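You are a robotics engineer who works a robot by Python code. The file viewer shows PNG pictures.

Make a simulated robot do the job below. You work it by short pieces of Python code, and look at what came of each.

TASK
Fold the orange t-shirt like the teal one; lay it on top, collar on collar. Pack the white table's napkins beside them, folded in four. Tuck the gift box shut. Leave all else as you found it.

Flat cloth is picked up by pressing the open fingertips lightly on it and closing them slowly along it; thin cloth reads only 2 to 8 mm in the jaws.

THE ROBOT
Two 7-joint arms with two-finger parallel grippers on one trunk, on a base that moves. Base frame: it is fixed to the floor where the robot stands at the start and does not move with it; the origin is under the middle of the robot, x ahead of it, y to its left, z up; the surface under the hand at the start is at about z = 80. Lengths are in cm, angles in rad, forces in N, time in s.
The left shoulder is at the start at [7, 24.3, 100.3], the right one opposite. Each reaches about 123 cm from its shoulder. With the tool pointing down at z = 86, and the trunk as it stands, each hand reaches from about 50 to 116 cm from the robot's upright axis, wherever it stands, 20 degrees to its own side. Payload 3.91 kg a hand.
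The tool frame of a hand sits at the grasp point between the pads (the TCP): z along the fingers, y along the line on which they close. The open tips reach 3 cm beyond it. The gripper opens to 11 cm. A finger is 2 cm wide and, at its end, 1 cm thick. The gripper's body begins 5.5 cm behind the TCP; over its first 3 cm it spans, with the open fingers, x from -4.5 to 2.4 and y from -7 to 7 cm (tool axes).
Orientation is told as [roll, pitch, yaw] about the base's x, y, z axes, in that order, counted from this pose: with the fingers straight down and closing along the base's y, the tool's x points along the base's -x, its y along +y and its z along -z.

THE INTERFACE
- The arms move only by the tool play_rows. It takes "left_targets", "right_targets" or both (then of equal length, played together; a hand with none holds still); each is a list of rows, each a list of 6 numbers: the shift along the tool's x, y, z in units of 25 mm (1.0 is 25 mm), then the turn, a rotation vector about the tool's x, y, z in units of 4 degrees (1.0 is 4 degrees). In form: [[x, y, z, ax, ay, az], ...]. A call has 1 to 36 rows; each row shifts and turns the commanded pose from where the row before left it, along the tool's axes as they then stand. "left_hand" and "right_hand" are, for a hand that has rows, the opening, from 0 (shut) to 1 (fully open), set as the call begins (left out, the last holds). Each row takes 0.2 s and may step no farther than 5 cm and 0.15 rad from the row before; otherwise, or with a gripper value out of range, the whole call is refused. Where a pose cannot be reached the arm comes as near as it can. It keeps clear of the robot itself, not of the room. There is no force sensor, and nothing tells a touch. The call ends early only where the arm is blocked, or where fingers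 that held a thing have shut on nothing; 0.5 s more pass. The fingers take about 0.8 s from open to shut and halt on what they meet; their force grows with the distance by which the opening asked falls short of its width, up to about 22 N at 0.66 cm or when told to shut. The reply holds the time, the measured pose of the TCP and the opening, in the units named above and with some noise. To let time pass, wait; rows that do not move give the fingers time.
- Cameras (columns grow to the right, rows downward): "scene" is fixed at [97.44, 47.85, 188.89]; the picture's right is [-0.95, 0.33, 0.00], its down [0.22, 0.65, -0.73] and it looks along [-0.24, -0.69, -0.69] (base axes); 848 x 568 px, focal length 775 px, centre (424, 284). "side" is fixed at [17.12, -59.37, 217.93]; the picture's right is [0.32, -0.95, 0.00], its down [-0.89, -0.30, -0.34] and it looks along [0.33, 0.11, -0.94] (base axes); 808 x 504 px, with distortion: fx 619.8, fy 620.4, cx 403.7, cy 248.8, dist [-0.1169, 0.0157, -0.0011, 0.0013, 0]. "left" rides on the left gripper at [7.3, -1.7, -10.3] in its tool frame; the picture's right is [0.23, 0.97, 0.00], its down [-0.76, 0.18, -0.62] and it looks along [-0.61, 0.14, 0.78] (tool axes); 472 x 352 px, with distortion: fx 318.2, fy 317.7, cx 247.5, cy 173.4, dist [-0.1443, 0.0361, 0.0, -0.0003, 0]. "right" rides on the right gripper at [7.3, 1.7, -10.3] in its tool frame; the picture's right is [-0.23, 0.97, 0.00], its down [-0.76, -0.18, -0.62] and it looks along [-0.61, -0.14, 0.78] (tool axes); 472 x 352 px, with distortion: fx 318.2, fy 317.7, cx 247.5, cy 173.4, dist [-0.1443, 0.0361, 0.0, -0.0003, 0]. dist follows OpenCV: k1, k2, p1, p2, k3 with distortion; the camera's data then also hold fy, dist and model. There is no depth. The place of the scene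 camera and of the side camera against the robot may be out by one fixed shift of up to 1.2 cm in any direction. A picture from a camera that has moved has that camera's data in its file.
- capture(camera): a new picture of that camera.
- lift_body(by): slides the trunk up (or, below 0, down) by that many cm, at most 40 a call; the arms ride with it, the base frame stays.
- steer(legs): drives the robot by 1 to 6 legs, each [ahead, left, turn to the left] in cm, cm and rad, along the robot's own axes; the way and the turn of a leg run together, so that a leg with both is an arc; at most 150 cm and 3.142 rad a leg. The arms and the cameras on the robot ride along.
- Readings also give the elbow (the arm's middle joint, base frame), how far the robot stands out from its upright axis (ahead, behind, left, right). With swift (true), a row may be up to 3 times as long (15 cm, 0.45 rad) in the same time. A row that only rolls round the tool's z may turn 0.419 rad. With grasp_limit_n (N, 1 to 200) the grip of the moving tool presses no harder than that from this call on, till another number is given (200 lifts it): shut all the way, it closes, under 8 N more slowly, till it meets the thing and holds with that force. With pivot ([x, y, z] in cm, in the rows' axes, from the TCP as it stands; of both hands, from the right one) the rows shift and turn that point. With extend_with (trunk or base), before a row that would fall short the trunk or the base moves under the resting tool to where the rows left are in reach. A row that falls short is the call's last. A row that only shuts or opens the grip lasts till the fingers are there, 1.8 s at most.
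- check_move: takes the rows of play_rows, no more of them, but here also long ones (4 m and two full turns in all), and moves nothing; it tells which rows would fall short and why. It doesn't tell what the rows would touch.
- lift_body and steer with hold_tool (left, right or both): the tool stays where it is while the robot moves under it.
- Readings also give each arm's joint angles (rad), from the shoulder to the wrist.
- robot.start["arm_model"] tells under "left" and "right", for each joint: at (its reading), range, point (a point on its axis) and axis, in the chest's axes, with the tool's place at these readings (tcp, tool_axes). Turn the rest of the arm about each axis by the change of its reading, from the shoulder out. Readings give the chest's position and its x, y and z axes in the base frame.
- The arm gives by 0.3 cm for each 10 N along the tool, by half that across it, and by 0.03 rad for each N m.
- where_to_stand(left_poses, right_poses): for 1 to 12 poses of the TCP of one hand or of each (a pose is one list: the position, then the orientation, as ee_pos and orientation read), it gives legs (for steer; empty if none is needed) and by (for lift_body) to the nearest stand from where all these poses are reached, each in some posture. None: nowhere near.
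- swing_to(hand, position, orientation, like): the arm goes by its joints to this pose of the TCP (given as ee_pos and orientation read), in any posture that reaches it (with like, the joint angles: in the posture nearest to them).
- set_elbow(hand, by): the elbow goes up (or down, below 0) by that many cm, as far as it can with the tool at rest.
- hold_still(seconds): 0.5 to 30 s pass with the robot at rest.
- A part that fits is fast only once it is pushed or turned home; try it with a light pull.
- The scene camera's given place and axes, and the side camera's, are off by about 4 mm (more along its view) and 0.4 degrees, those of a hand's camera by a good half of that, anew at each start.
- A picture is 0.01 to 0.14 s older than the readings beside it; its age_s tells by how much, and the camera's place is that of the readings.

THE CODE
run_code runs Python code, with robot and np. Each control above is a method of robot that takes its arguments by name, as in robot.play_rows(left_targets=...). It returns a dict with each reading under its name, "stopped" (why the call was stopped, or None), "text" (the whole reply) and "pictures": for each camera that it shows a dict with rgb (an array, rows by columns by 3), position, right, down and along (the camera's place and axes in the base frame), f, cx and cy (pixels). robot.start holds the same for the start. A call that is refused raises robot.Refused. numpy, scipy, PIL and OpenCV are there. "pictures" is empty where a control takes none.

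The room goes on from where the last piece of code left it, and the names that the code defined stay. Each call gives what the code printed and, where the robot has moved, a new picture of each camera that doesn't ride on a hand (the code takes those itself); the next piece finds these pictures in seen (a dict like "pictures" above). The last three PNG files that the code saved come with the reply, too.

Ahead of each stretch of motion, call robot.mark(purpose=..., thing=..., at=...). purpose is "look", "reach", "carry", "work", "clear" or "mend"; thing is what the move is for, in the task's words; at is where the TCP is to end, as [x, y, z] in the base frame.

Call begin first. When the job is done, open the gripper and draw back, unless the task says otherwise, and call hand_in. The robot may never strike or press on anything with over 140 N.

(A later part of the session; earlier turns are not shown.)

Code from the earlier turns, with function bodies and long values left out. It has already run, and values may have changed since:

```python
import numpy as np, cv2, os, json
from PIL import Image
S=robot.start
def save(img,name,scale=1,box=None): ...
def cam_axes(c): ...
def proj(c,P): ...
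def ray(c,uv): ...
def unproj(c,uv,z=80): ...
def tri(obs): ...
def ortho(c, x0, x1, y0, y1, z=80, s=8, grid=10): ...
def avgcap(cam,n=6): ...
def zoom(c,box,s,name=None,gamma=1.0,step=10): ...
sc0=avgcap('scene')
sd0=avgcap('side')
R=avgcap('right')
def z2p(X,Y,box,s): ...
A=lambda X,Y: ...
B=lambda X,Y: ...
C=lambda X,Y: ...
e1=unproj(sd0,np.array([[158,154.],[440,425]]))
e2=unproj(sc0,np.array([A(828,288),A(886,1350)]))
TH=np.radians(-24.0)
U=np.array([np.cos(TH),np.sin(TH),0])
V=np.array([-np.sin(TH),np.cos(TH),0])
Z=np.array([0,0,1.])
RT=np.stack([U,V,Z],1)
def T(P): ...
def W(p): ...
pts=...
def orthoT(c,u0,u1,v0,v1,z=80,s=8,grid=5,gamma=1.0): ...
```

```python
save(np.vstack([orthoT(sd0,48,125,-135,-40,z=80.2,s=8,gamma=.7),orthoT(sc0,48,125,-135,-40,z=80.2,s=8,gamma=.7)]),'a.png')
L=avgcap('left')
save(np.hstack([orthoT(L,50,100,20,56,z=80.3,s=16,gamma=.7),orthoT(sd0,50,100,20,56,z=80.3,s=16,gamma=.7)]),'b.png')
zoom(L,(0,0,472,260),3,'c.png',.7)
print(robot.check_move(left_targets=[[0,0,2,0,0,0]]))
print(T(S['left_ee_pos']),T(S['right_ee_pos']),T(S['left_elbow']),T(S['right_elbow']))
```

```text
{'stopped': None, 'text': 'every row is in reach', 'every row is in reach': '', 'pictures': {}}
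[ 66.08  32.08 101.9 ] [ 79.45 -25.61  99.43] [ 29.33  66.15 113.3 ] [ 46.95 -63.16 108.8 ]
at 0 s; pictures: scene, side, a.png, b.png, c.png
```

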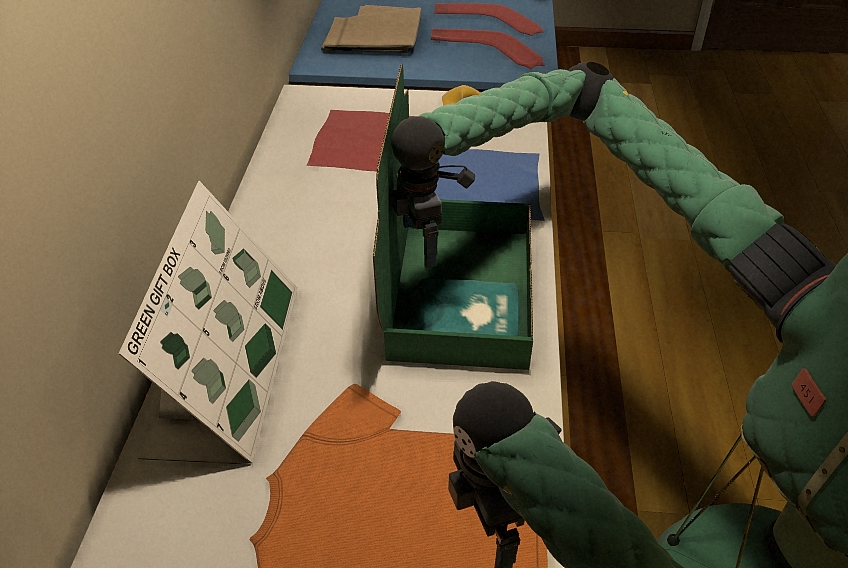

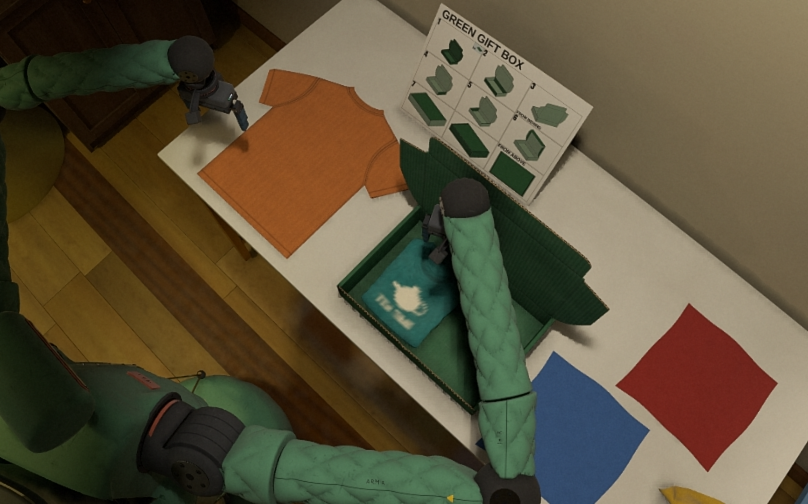

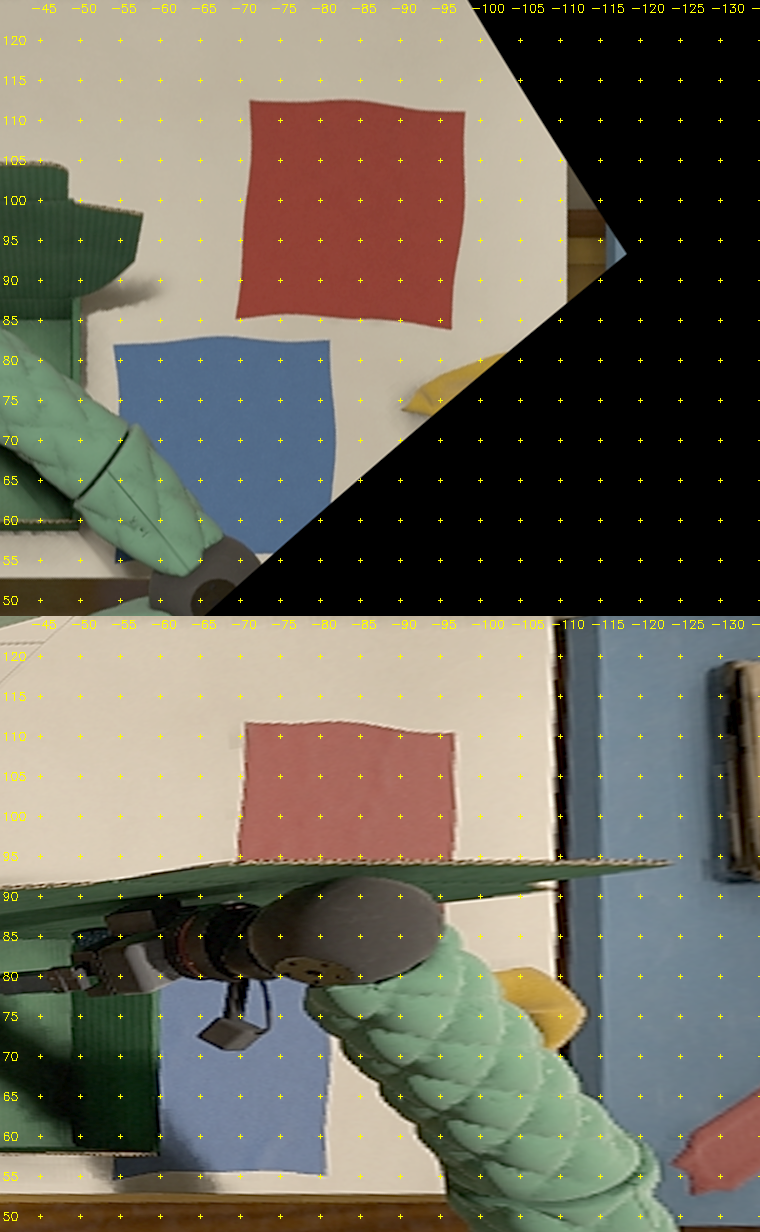

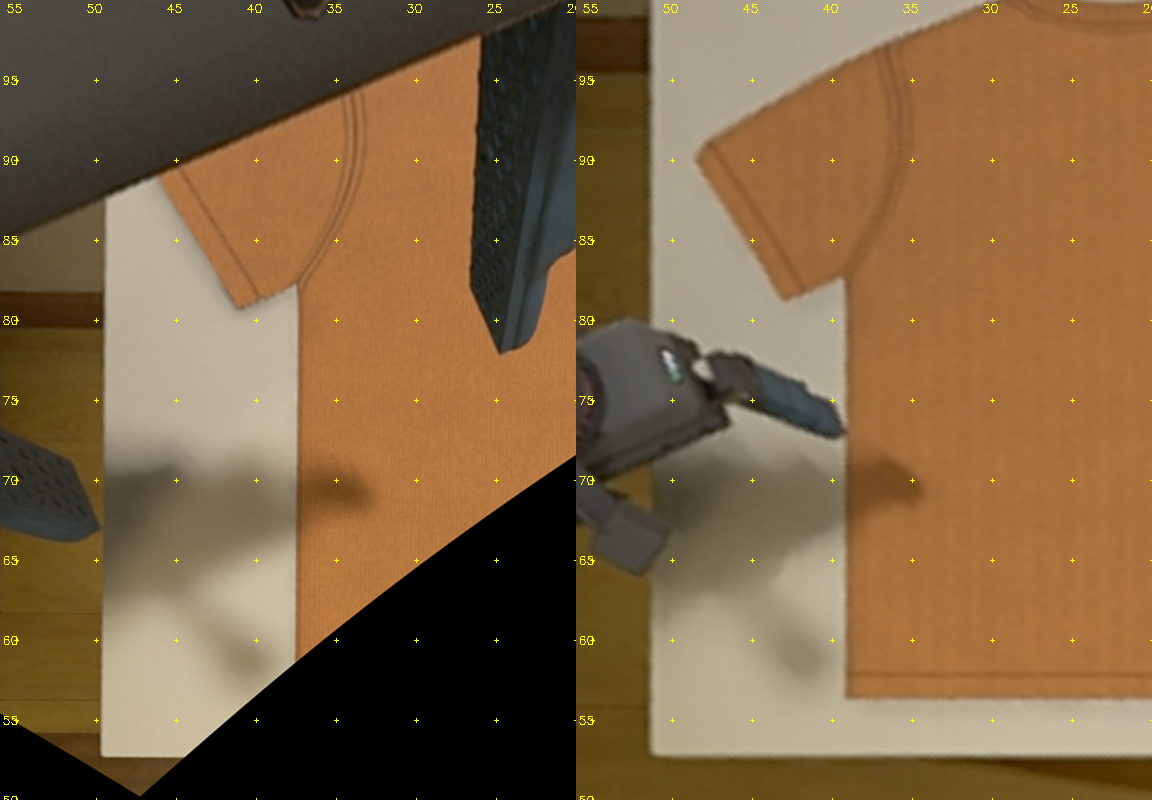

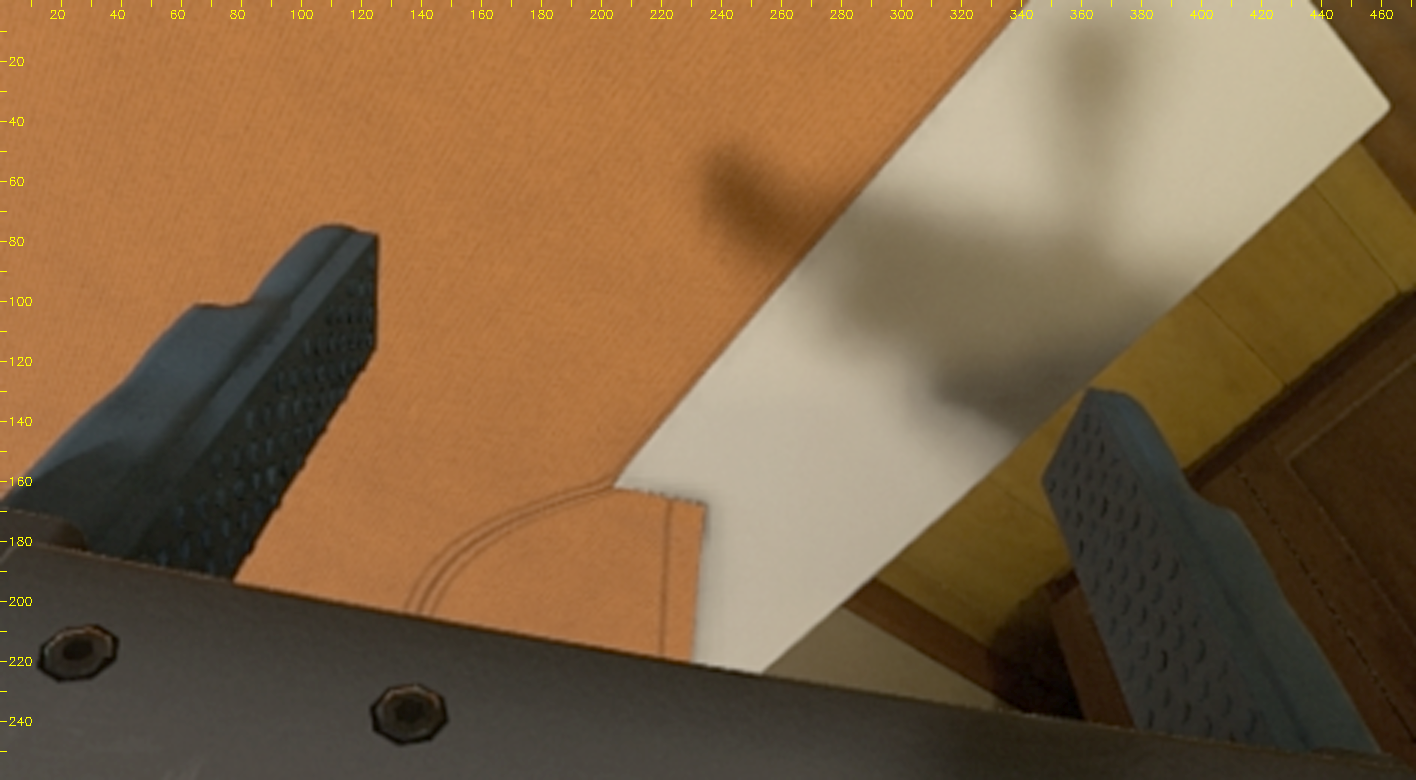

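```python
from scipy.spatial.transform import Rotation as Rot, Slerp
from scipy.optimize import least_squares
from scipy.interpolate import PchipInterpolator
R0=np.diag([-1.,1,-1])
def o2R(o): return RT.T@Rot.from_euler('xyz',o).as_matrix()@R0      # table-frame tool axes (columns)
def R2o(Rm): return Rot.from_matrix(RT@Rm@R0).as_euler('xyz')
def Rt(yaw=0,lu=0,lv=0):
    # yaw (deg) about z; then the hand's body leans toward +u by lu, toward +v by lv (deg)
    lean=Rot.from_rotvec(np.radians([-lv,lu,0])).as_matrix()
    return lean@Rot.from_euler('z',yaw,degrees=True).as_matrix()@R0
AM=S['arm_model']
def fk(h,q,st):
    m=AM[h]; Rm=np.eye(3); t=np.zeros(3); pts=[]
    for i in range(7):
        p=np.array(m['point'][i]); a=np.array(m['axis'][i]); a=a/np.linalg.norm(a)
        pts.append(Rm@p+t)
        Ri=Rot.from_rotvec(a*(q[i]-m['at'][i])).as_matrix()
        t=Rm@(p-Ri@p)+t; Rm=Rm@Ri
    pts.append(Rm@np.array(m['tcp'])+t)
    Cx=np.array(st['chest axes']).T; cp=np.array(st['chest position'])
    return T(np.array(pts)@Cx.T+cp), RT.T@Cx@Rm@np.array(m['tool_axes']).T
ST=S
cmd={h:[T(S[h+'_ee_pos']),o2R(S[h+'_orientation'])] for h in('left','right')}
def meas(h): return T(ST[h+'_ee_pos']),o2R(ST[h+'_orientation'])
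def resync(hs=('left','right')):
    for h in hs: cmd[h]=list(meas(h))
def report():
    for h in('left','right'):
        p,Rm=meas(h); e=Rot.from_matrix(Rm@cmd[h][1].T).as_rotvec()
        print(h,'p',p,'err',p-cmd[h][0],'rot err',np.degrees(e),'gap',ST[h+'_finger_gap'],'elb',T(ST[h+'_elbow']),'q',np.array(ST[h+'_joint angles']))
    print('t',ST['t'],'stopped',ST['stopped'],'chest',T(ST['chest position']))
def path(h,wps,start=None):
    # wps: list of (pos, R or None, nrows) ; smooth interpolation
    p0,Rp=cmd[h] if start is None else start
    ts=[0]; ps=[np.array(p0,float)]; Rs=[Rp]
    for p,Rm,n in wps:
        ts.append(ts[-1]+n); ps.append(ps[-1] if p is None else np.array(p,float)); Rs.append(Rs[-1] if Rm is None else Rm)
    tt=np.arange(1,ts[-1]+1)
    P=PchipInterpolator(ts,np.array(ps))(tt)
    RR=Slerp(ts,Rot.from_matrix(np.array(Rs)))(tt).as_matrix()
    return list(zip(P,RR))
def rows_of(h,poses,start=None):
    p,Rm=cmd[h] if start is None else start; out=[]
    for p2,R2 in poses:
        d=Rm.T@(p2-p); w=Rot.from_matrix(Rm.T@R2).as_rotvec()
        out.append([float(x) for x in list(d/2.5)+list(np.degrees(w)/4)]); p,Rm=p2,R2
    return out
LOG=[]
def play(left=None,right=None,lh=None,rh=None,quiet=False,**kw):
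    global ST
    P={'left':left,'right':right}; n=max(len(v) for v in P.values() if v)
    for h in P:
        if P[h]: P[h]=list(P[h])+[P[h][-1]]*(n-len(P[h]))
    for h in P:
        if P[h]:
            rr=np.array(rows_of(h,P[h])); 
            if not kw.get('swift'):
                assert np.linalg.norm(rr[:,:3],axis=1).max()*2.5<=4.99,(h,'step',np.linalg.norm(rr[:,:3],axis=1)*2.5)
                assert np.radians(np.linalg.norm(rr[:,3:],axis=1).max()*4)<=.1499,(h,'turn',np.radians(np.linalg.norm(rr[:,3:],axis=1)*4))
    for i in range(0,n,36):
        a=dict(kw)
        for h,g in(('left',lh),('right',rh)):
            if P[h]:
                a[h+'_targets']=rows_of(h,P[h][i:i+36])
                if g is not None and i==0: a[h+'_hand']=float(np.clip(g/11,0,1))
        r=robot.play_rows(**a); ST=r; LOG.append(r['text'])
        for h in P:
            if P[h]: cmd[h]=[np.array(P[h][i:i+36][-1][0]),P[h][i:i+36][-1][1]]
        if r['stopped']:
            print('STOPPED',r['text']); break
    if not quiet: report()
    return r
def check(left=None,right=None):
    a={}
    n=max(len(v) for v in (left,right) if v)
    for h,v in(('left',left),('right',right)):
        if v:
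            v=list(v)+[v[-1]]*(n-len(v))
            if n>36: v=[v[i] for i in np.linspace(0,n-1,36).round().astype(int)]
            a[h+'_targets']=rows_of(h,v)
    return robot.check_move(**a)['text']
def hold(h,n): return [(cmd[h][0].copy(),cmd[h][1].copy())]*n
def mark(purpose,thing,p): robot.mark(purpose=purpose,thing=thing,at=[float(x) for x in W(p)])
for h in('left','right'):
    pts,Rm=fk(h,S[h+'_joint angles'],S); print(pts,Rm,o2R(S[h+'_orientation']))
zoom(sd0,(140,50,420,280),5,'a.png',.7); zoom(sc0,(230,360,450,568),6,'b.png',.7);
```

```text
[[  0.05  17.09 100.3 ]
 [ -3.47  25.   100.3 ]
 [  5.51  38.   103.99]
 [ 29.37  66.12 113.32]
 [ 42.53  56.91 116.62]
 [ 65.06  32.   121.58]
 [ 65.09  32.01 116.08]
 [ 65.2   32.05 102.58]] [[-0.91 -0.41  0.01]
 [-0.41  0.91  0.  ]
 [-0.01 -0.   -1.  ]] [[-0.91 -0.41 -0.  ]
 [-0.41  0.91  0.  ]
 [ 0.    0.   -1.  ]]
[[ 12.74 -11.39 100.29]
 [ 16.26 -19.3  100.29]
 [ 24.55 -33.06 102.57]
 [ 46.89 -63.2  108.83]
 [ 58.9  -52.73 112.71]
 [ 78.39 -25.69 119.2 ]
 [ 78.43 -25.69 113.7 ]
 [ 78.55 -25.7  100.2 ]] [[-0.91 -0.41  0.01]
 [-0.41  0.91 -0.  ]
 [-0.01 -0.   -1.  ]] [[-0.91 -0.41 -0.  ]
 [-0.41  0.91 -0.  ]
 [ 0.    0.   -1.  ]]
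at 0 s; pictures: a.png, b.png
```

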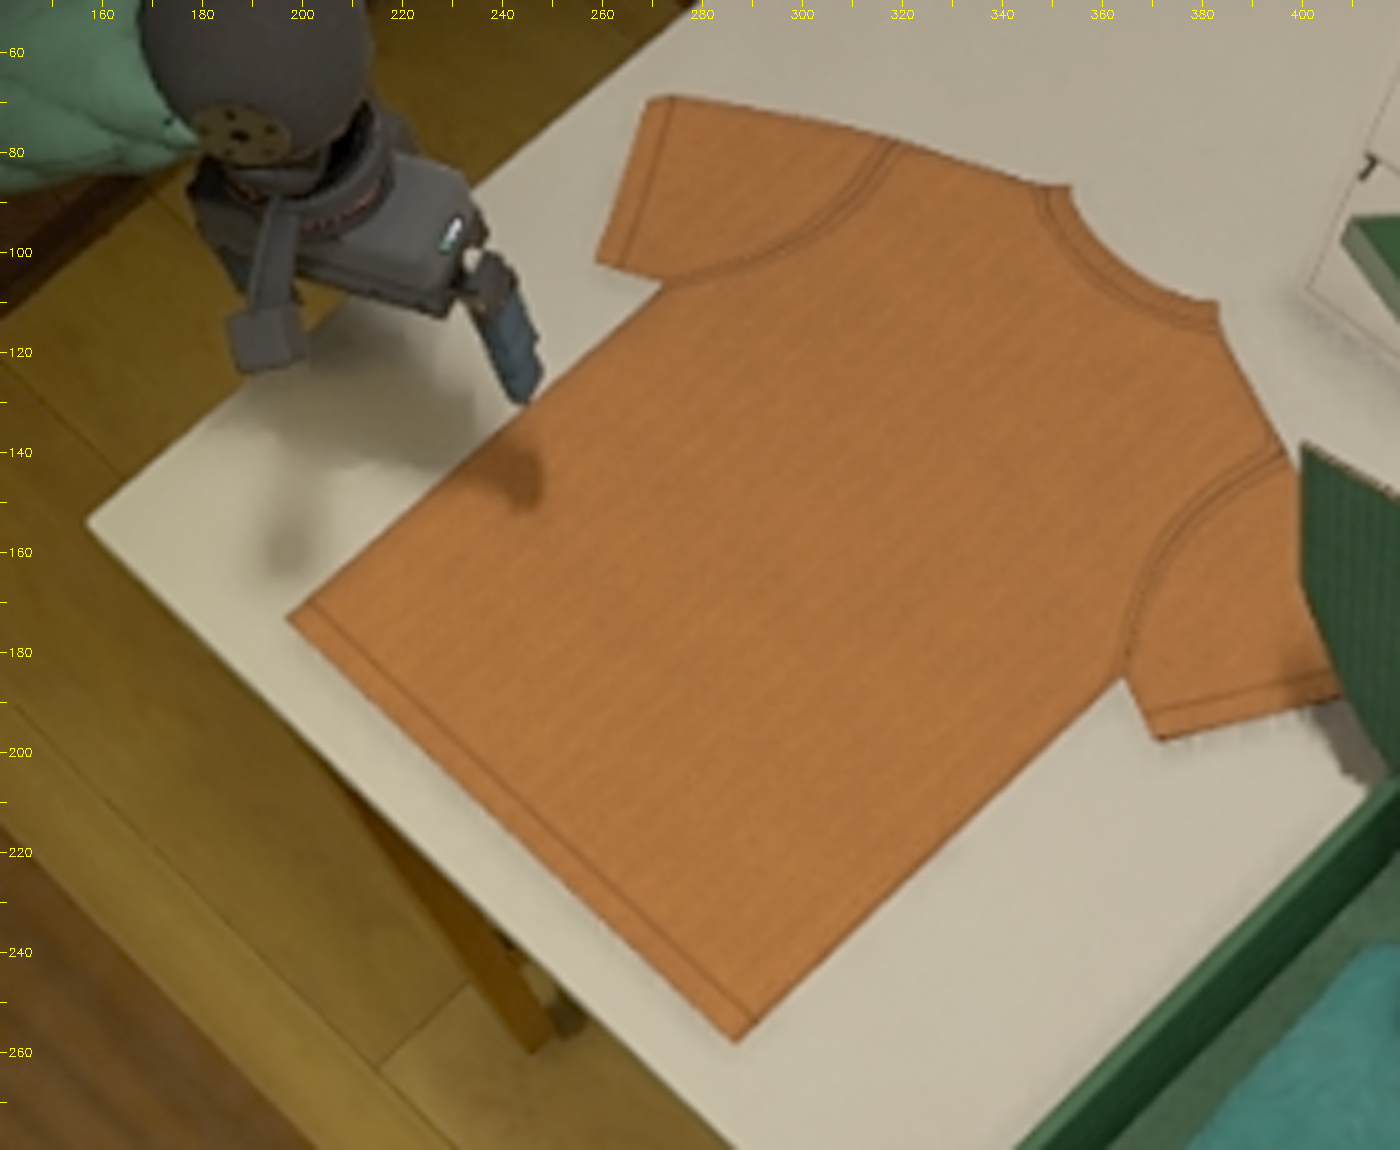

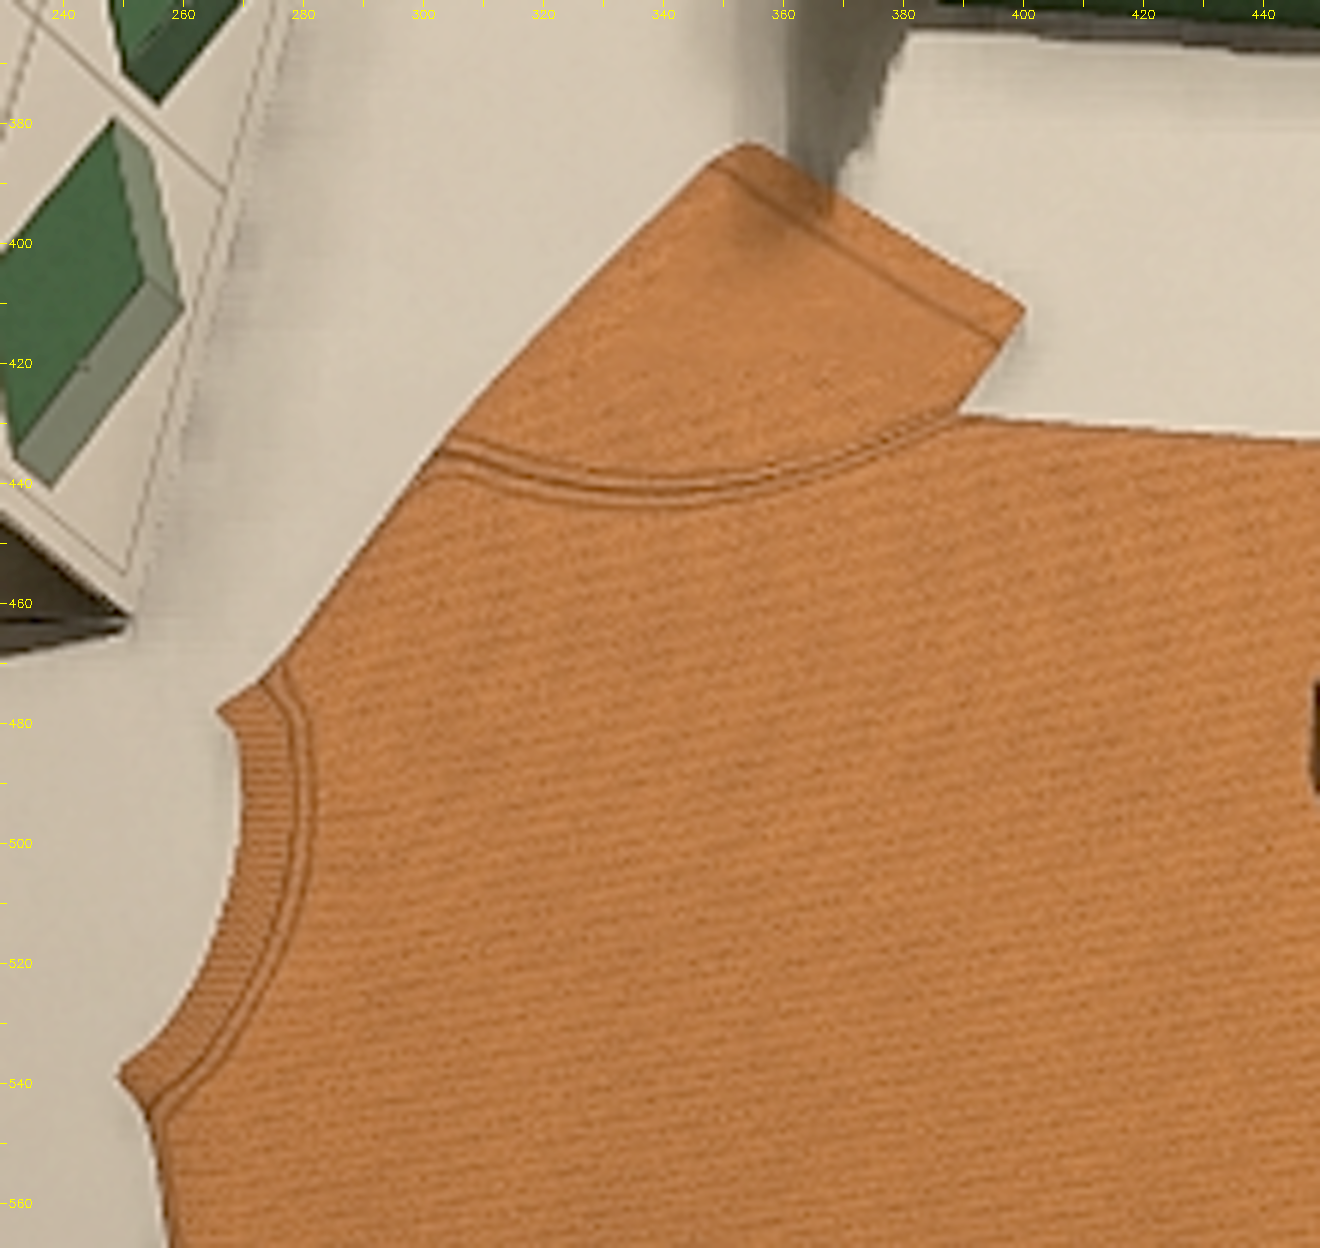

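```python
D=lambda X,Y: z2p(X,Y,(140,50),5); E=lambda X,Y: z2p(X,Y,(230,360),6)
cams={'sc':sc0,'sd':sd0,'L':L,'R':R}
obs={
 'tabFL':{'L':C(1391,106),'sd':D(86,522)},
 'pitL':{'L':C(613,486),'sd':D(662,287)},
 'cufL':{'L':C(706,504),'sd':D(596,260)},
 'pitR':{'sc':E(955,413),'sd':D(1124,677)},
 'cufR':{'sc':E(1026,310),'sd':D(1158,741)},
 'colR':{'sc':E(217,710),'sd':D(1218,302)},
 'colL':{'sc':E(117,1075),'sd':D(1071,185)},
 'seamR':{'sc':E(443,450),'sd':D(1286,452)},
 'FLtop':{'sc':A(769,1164),'sd':B(69,664)},
 'BLtop':{'sc':A(178,1128),'sd':B(394,342)},
 'FRtop':{'sc':A(762,618),'sd':B(618,1163)},
 'Rwing':{'sc':A(271,158),'sd':B(1157,757)},
 'Lwing':{'sc':A(136,815),'sd':B(323,76)},
 'redTL':{'sc':(307.5,165),'sd':(688.5,303)},
 'redTR':{'sc':(330.5,109.5),'sd':(777,382.5)},
}
# lines: (camera, pixel, line name)
lines={'backfloor':[('R',C(0,145)),('R',C(1097,327)),('sd',B(400,402)),('sd',B(897,820)),('sc',A(272,712))],
       'leftfloor':[('R',C(1240,0)),('R',C(1148,225)),('sd',B(400,402)),('sd',B(110,690))]}
def adj(c,x):
    c=dict(c); Rm=Rot.from_rotvec(x[3:6]).as_matrix()
    c['position']=np.array(c['position'])+x[:3]
    for k in('right','down','along'): c[k]=Rm@np.array(c[k])
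    return c
names=list(obs); P0=np.array([tri([(cams[c],uv) for c,uv in obs[n].items()])[0] for n in names])
def res(x):
    sh=x[:3]; cs={}
    r=list(sh/0.6)
    for i,k in enumerate(cams):
        xi=x[3+6*i:9+6*i].copy(); s=1 if k in('sc','sd') else .55
        r+=list(xi[:3]/(.3*s))+list(xi[3:]/(np.radians(.3)*s))
        if k in('sc','sd'): xi[:3]+=sh
        cs[k]=adj(cams[k],xi)
    zt=x[27]; ub,vl=x[28],x[29]; P=x[30:].reshape(-1,3)
    for n,p in zip(names,P):
        for c,uv in obs[n].items(): r+=list((proj(cs[c],p)-uv)/.5)
    g=dict(zip(names,P))
    r+=[(g['tabFL'][2]-zt)/.05,(g['redTL'][2]-zt-.15)/.1,(g['redTR'][2]-zt-.15)/.1,(zt-80)/.4]
    r+=[(g['pitL'][2]-g['pitR'][2])/.1,(g['cufL'][2]-g['cufR'][2])/.15,(g['FLtop'][2]-g['FRtop'][2])/.1,(g['pitL'][2]-zt-.35)/.25]
    for c,uv in lines['backfloor']: r.append((T(unproj(cs[c],uv,zt+.3))[0]-ub)/.15)
    for c,uv in lines['leftfloor']: r.append((T(unproj(cs[c],uv,zt+.3))[1]-vl)/.15)
    return np.array(r)
x0=np.r_[np.zeros(27),80,84.4,-12,P0.ravel()]
so=least_squares(res,x0); x=so.x; print(so.cost,x[:3],x[3:27].reshape(4,6)*[1,1,1,57,57,57],x[27:30])
for n,p in zip(names,x[30:].reshape(-1,3)): print(n,T(p))
CAL={'scene':x[3:9]+np.r_[x[:3],0,0,0],'side':x[9:15]+np.r_[x[:3],0,0,0]}
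def cap(cam,n=4):
    c=avgcap(cam,n)
    return adj(c,CAL[cam]) if cam in CAL else c
sc0c=adj(sc0,CAL['scene']); sd0c=adj(sd0,CAL['side'])
print(T(unproj(sd0c,np.array([D(287,617),D(736,1043),D(650,100)]),80.3)))
print('teal',T(unproj(sd0c,np.array([B(168,710),B(375,478),B(384,908),B(555,742)]),81.5)))
print(check(left=path('left',[((86.5,43.5,90),Rt(25),10),((86.5,43.5,83),None,3)]),right=path('right',[((62,-10,100),Rt(10),6),((59,36.5,90),Rt(0),10),((59,36.5,83),None,3)])))
zoom(R,(150,0,400,100),6,'a.png',.45);
```

```text
10.200347769755364 [-0.38 -0.36 -0.1 ] [[-0.14  0.12  0.12 -0.25 -0.03 -0.09]
 [ 0.05 -0.21 -0.15 -0.1   0.28 -0.22]
 [ 0.02 -0.   -0.   -0.   -0.02  0.01]
 [ 0.01  0.03  0.02  0.01  0.    0.03]] [ 79.97  84.36 -12.05]
tabFL [52.65 49.84 79.97]
pitL [82.16 37.44 80.34]
cufL [80.66 41.09 80.39]
pitR [82.12  4.02 80.32]
cufR [80.56  0.32 80.44]
colR [100.85  15.32  80.21]
colL [100.9   26.    80.17]
seamR [96.45  6.6  80.49]
FLtop [ 58.22 -11.23  88.1 ]
BLtop [ 84.5  -11.43  87.81]
FRtop [ 58.04 -50.7   88.15]
Rwing [ 84.57 -56.66 110.95]
Lwing [ 84.61  -5.88 111.14]
redTL [111.39 -72.68  80.16]
redTR [110.18 -99.37  80.08]
[[56.16 37.5  80.3 ]
 [55.99  4.37 80.3 ]
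 [89.6  46.59 80.3 ]]
teal [[ 60.94 -15.46  81.5 ]
 [ 79.34 -14.66  81.5 ]
 [ 60.82 -32.14  81.5 ]
 [ 74.4  -32.92  81.5 ]]
every row is in reach
at 0 s; pictures: scene, side, a.png
```

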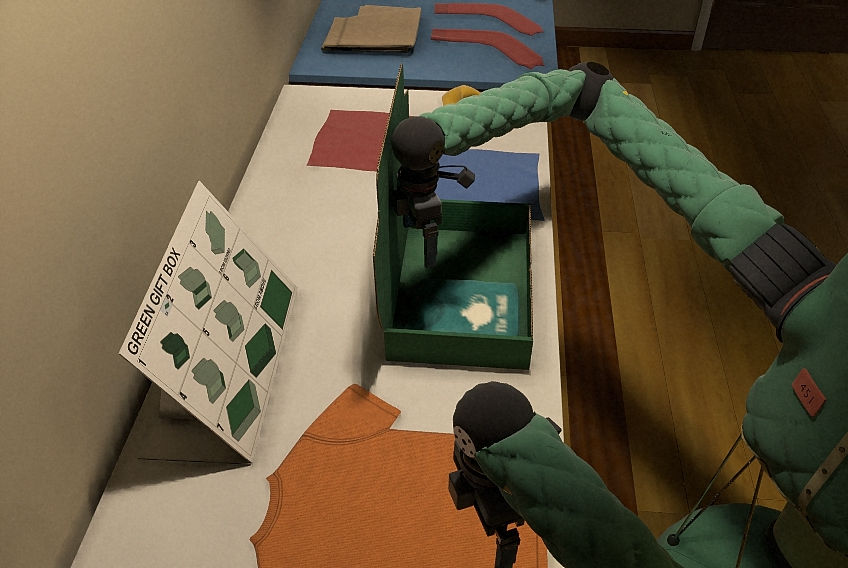

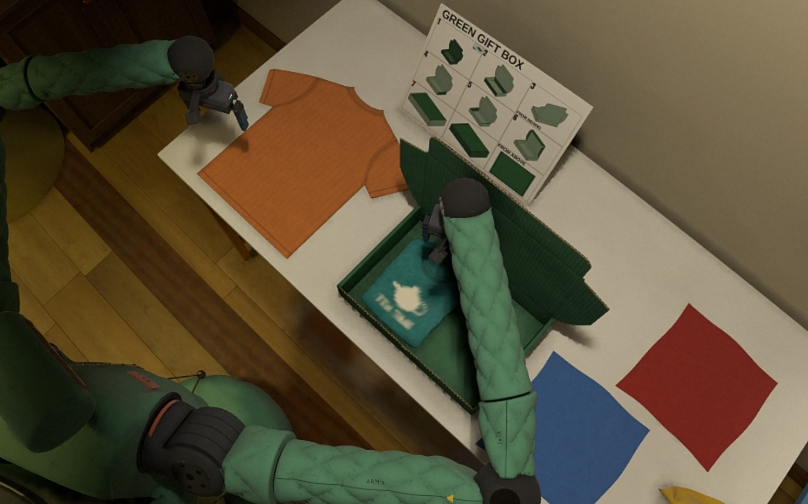

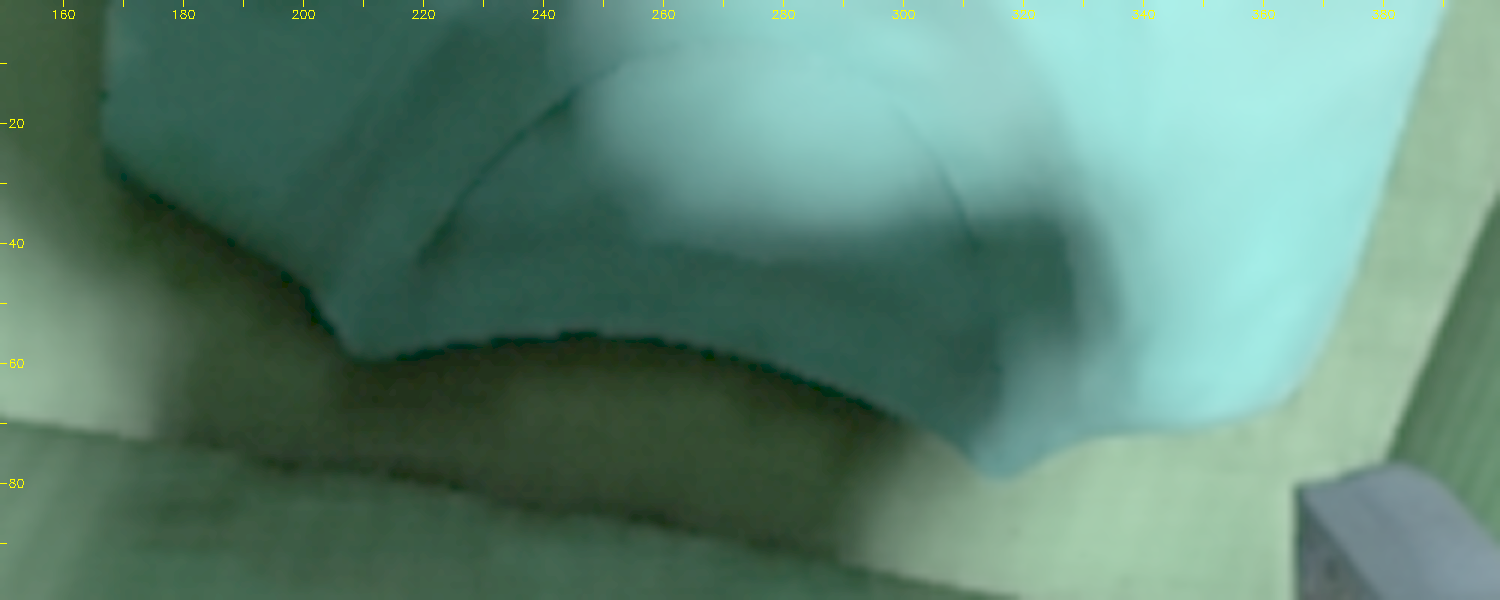

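```python
def tip2tcp(tip,Rm): return np.array(tip,float)-3*Rm[:,2]
def foldpath(tip0,tip1,H,n,Rfun,ease=True):
    out=[]; tip0=np.array(tip0,float); tip1=np.array(tip1,float)
    for i in range(1,n+1):
        s=i/n; a=np.pi*s
        f=.5*(1-np.cos(a))*0.6+0.4*s
        p=tip0+(tip1-tip0)*f; p[2]=tip0[2]+(tip1[2]-tip0[2])*s+H*np.sin(a)
        Rm=Rfun(s); out.append((tip2tcp(p,Rm),Rm))
    return out
la=path('left',[((84,42,93),Rt(8),9),((89,43.8,85),Rt(0),9)])
ra=path('right',[((70,-19,100),Rt(20),4),((60,15,95),Rt(8),8),((58.2,35.2,85),Rt(0),6)])
for lean in(30,45):
    lf=foldpath((89,42,80),(89,18,82.3),8,14,lambda s:Rt(0,0,-lean*s))
    rf=foldpath((58.2,33.5,80),(58.2,26,82.3),2.5,14,lambda s:Rt(0,0,-lean*s))
    print(lean,check(left=la+lf,right=ra+rf))
```

```text
30 every row is in reach
45 every row is in reach
at 0 s; pictures: scene, side
```

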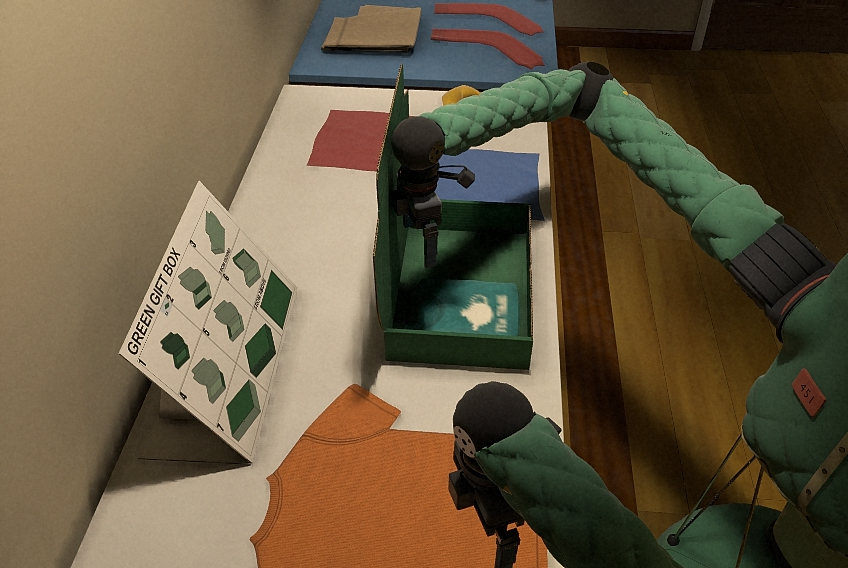

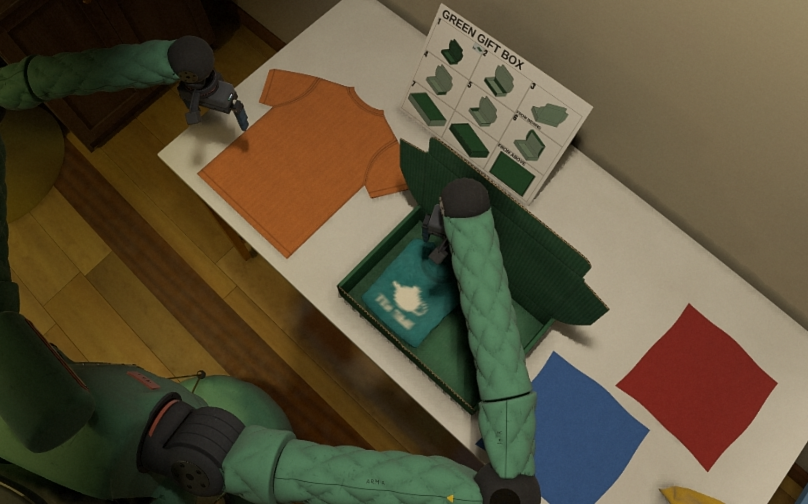

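```python
ra=path('right',[((70,-19,100),Rt(20),4),((60,15,95),Rt(8),9),((58.2,35.2,85),Rt(0),7)])
la=path('left',[((84,42,93),Rt(8),10),((89,43.8,85),Rt(0),10)])
mark('reach','orange t-shirt',(89,43.8,85))
play(left=la,right=ra,lh=3.8,rh=3.4)
def hands(name='h.png',s=2,gamma=.8,n=2):
    global L,R
    L=cap('left',n); R=cap('right',n)
    im=np.hstack([L['rgb'][::-1,::-1],R['rgb'][::-1,::-1]]); im=(255*(im/255.)**gamma).astype(np.uint8)
    save(im,name,s)
hands()
sc=cap('scene'); sd=cap('side')
save(np.hstack([orthoT(sd,54,90,-38,-6,z=81.7,s=22,gamma=.7),orthoT(sc,54,90,-38,-6,z=81.7,s=22,gamma=.7)]),'a.png')
save(np.hstack([orthoT(L,78,98,32,52,z=80.4,s=30,grid=2),orthoT(R,50,70,26,46,z=80.3,s=30,grid=2)]),'b.png')
```

```text
left p [88.89 43.91 85.1 ] err [-0.11  0.11  0.1 ] rot err [-0.11 -0.    0.22] gap 3.76 elb [ 39.77  57.44 103.7 ] q [ 1.64  0.29 -1.59  1.07  1.62 -1.59  0.36]
right p [58.14 35.27 85.13] err [-0.06  0.07  0.13] rot err [-0.11 -0.29  0.22] gap 3.43 elb [ 64.33 -10.98 124.  ] q [ 2.07  0.28 -2.05  1.87  1.95 -1.15  1.81]
t 5.2 stopped None chest [  1.04   0.52 100.16]
at 5 s; pictures: scene, side, h.png, a.png, b.png
```

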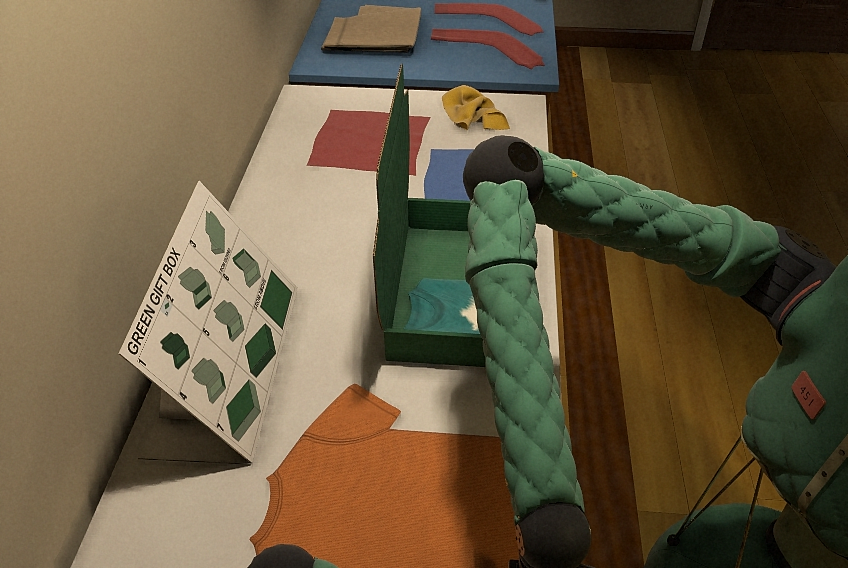

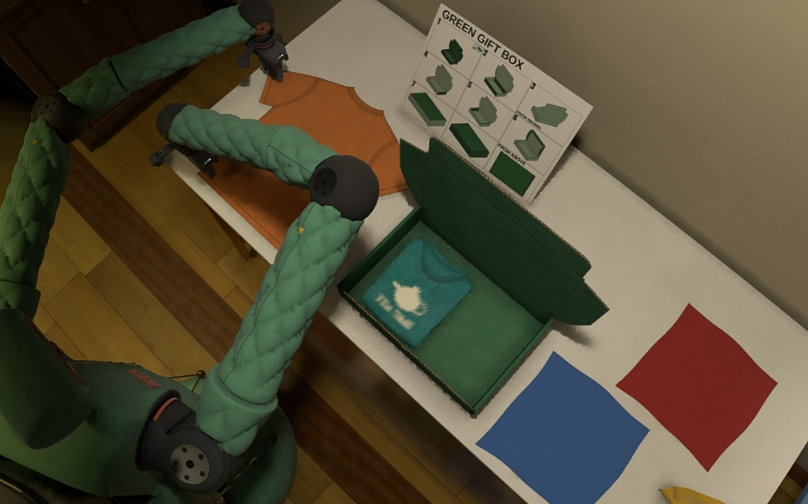

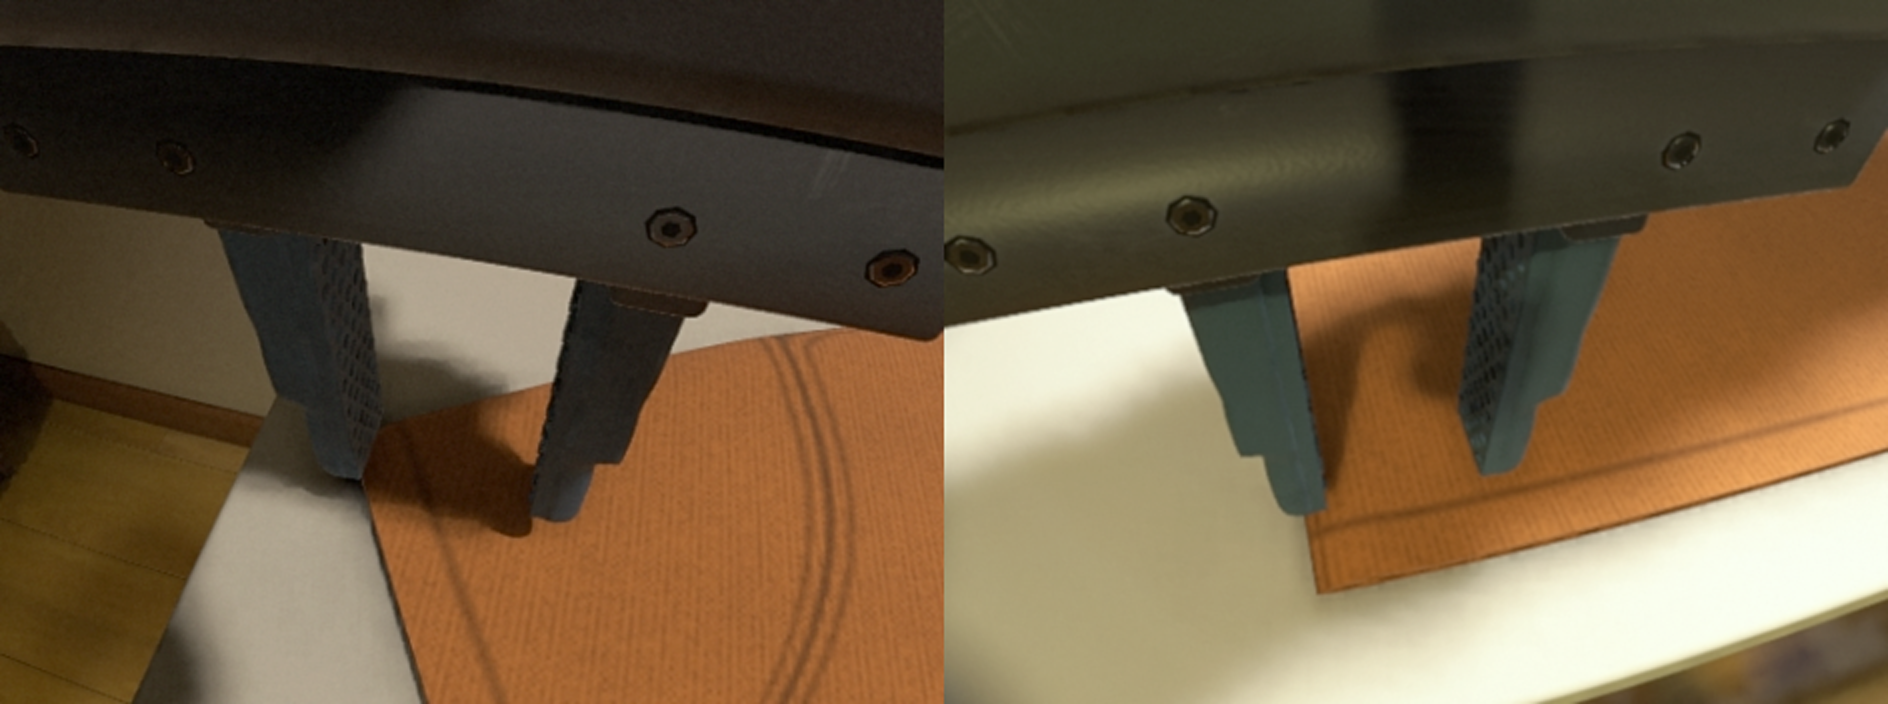

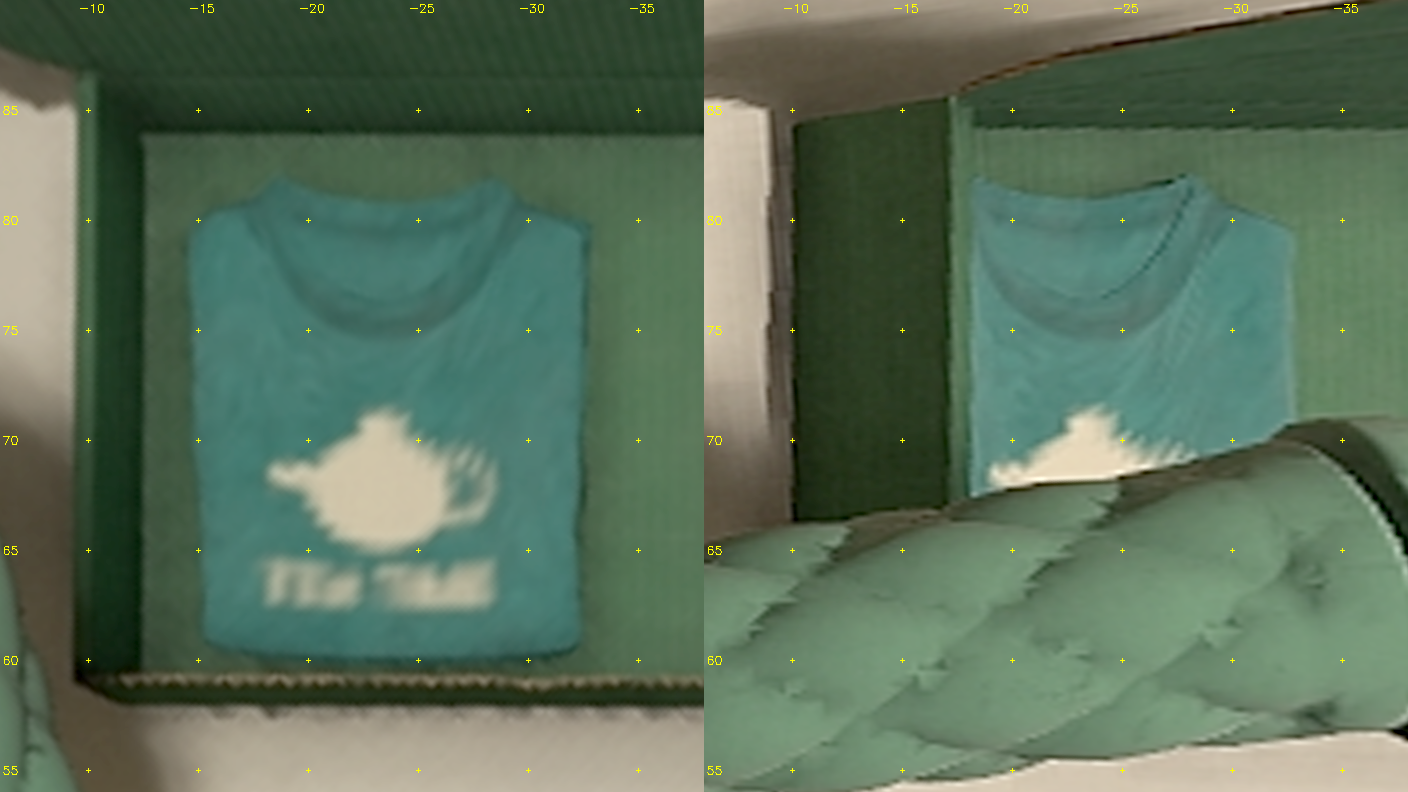

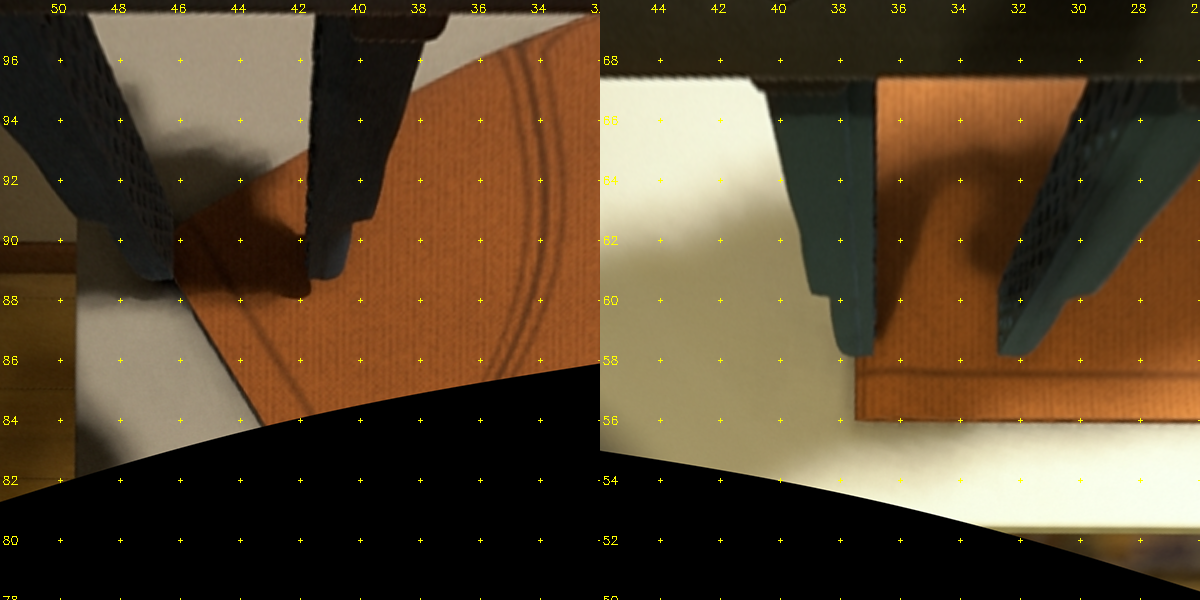

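```python
zoom(sc,(420,70,540,150),10,'y.png',.7)
mark('reach','orange t-shirt',(89.2,43.7,83))
play(left=path('left',[((89.2,43.7,83.3),None,3),((89.2,43.7,82.9),None,2)]),right=path('right',[((58.2,35.1,83.3),None,3),((58.2,35.1,82.9),None,2)]))
hands()
```

```text
left p [89.06 43.77 83.22] err [-0.14  0.07  0.32] rot err [-0.11 -0.11  0.22] gap 3.76 elb [ 39.95  57.3  103.  ] q [ 1.62  0.29 -1.61  1.07  1.62 -1.56  0.36]
right p [58.1  35.13 83.22] err [-0.1   0.03  0.32] rot err [-0.11 -0.29  0.22] gap 3.4 elb [ 64.53 -10.46 123.3 ] q [ 2.05  0.28 -2.07  1.87  1.93 -1.13  1.81]
t 6.5 stopped None chest [  0.98   0.48 100.25]
at 7 s; pictures: scene, side, y.png, h.png
```

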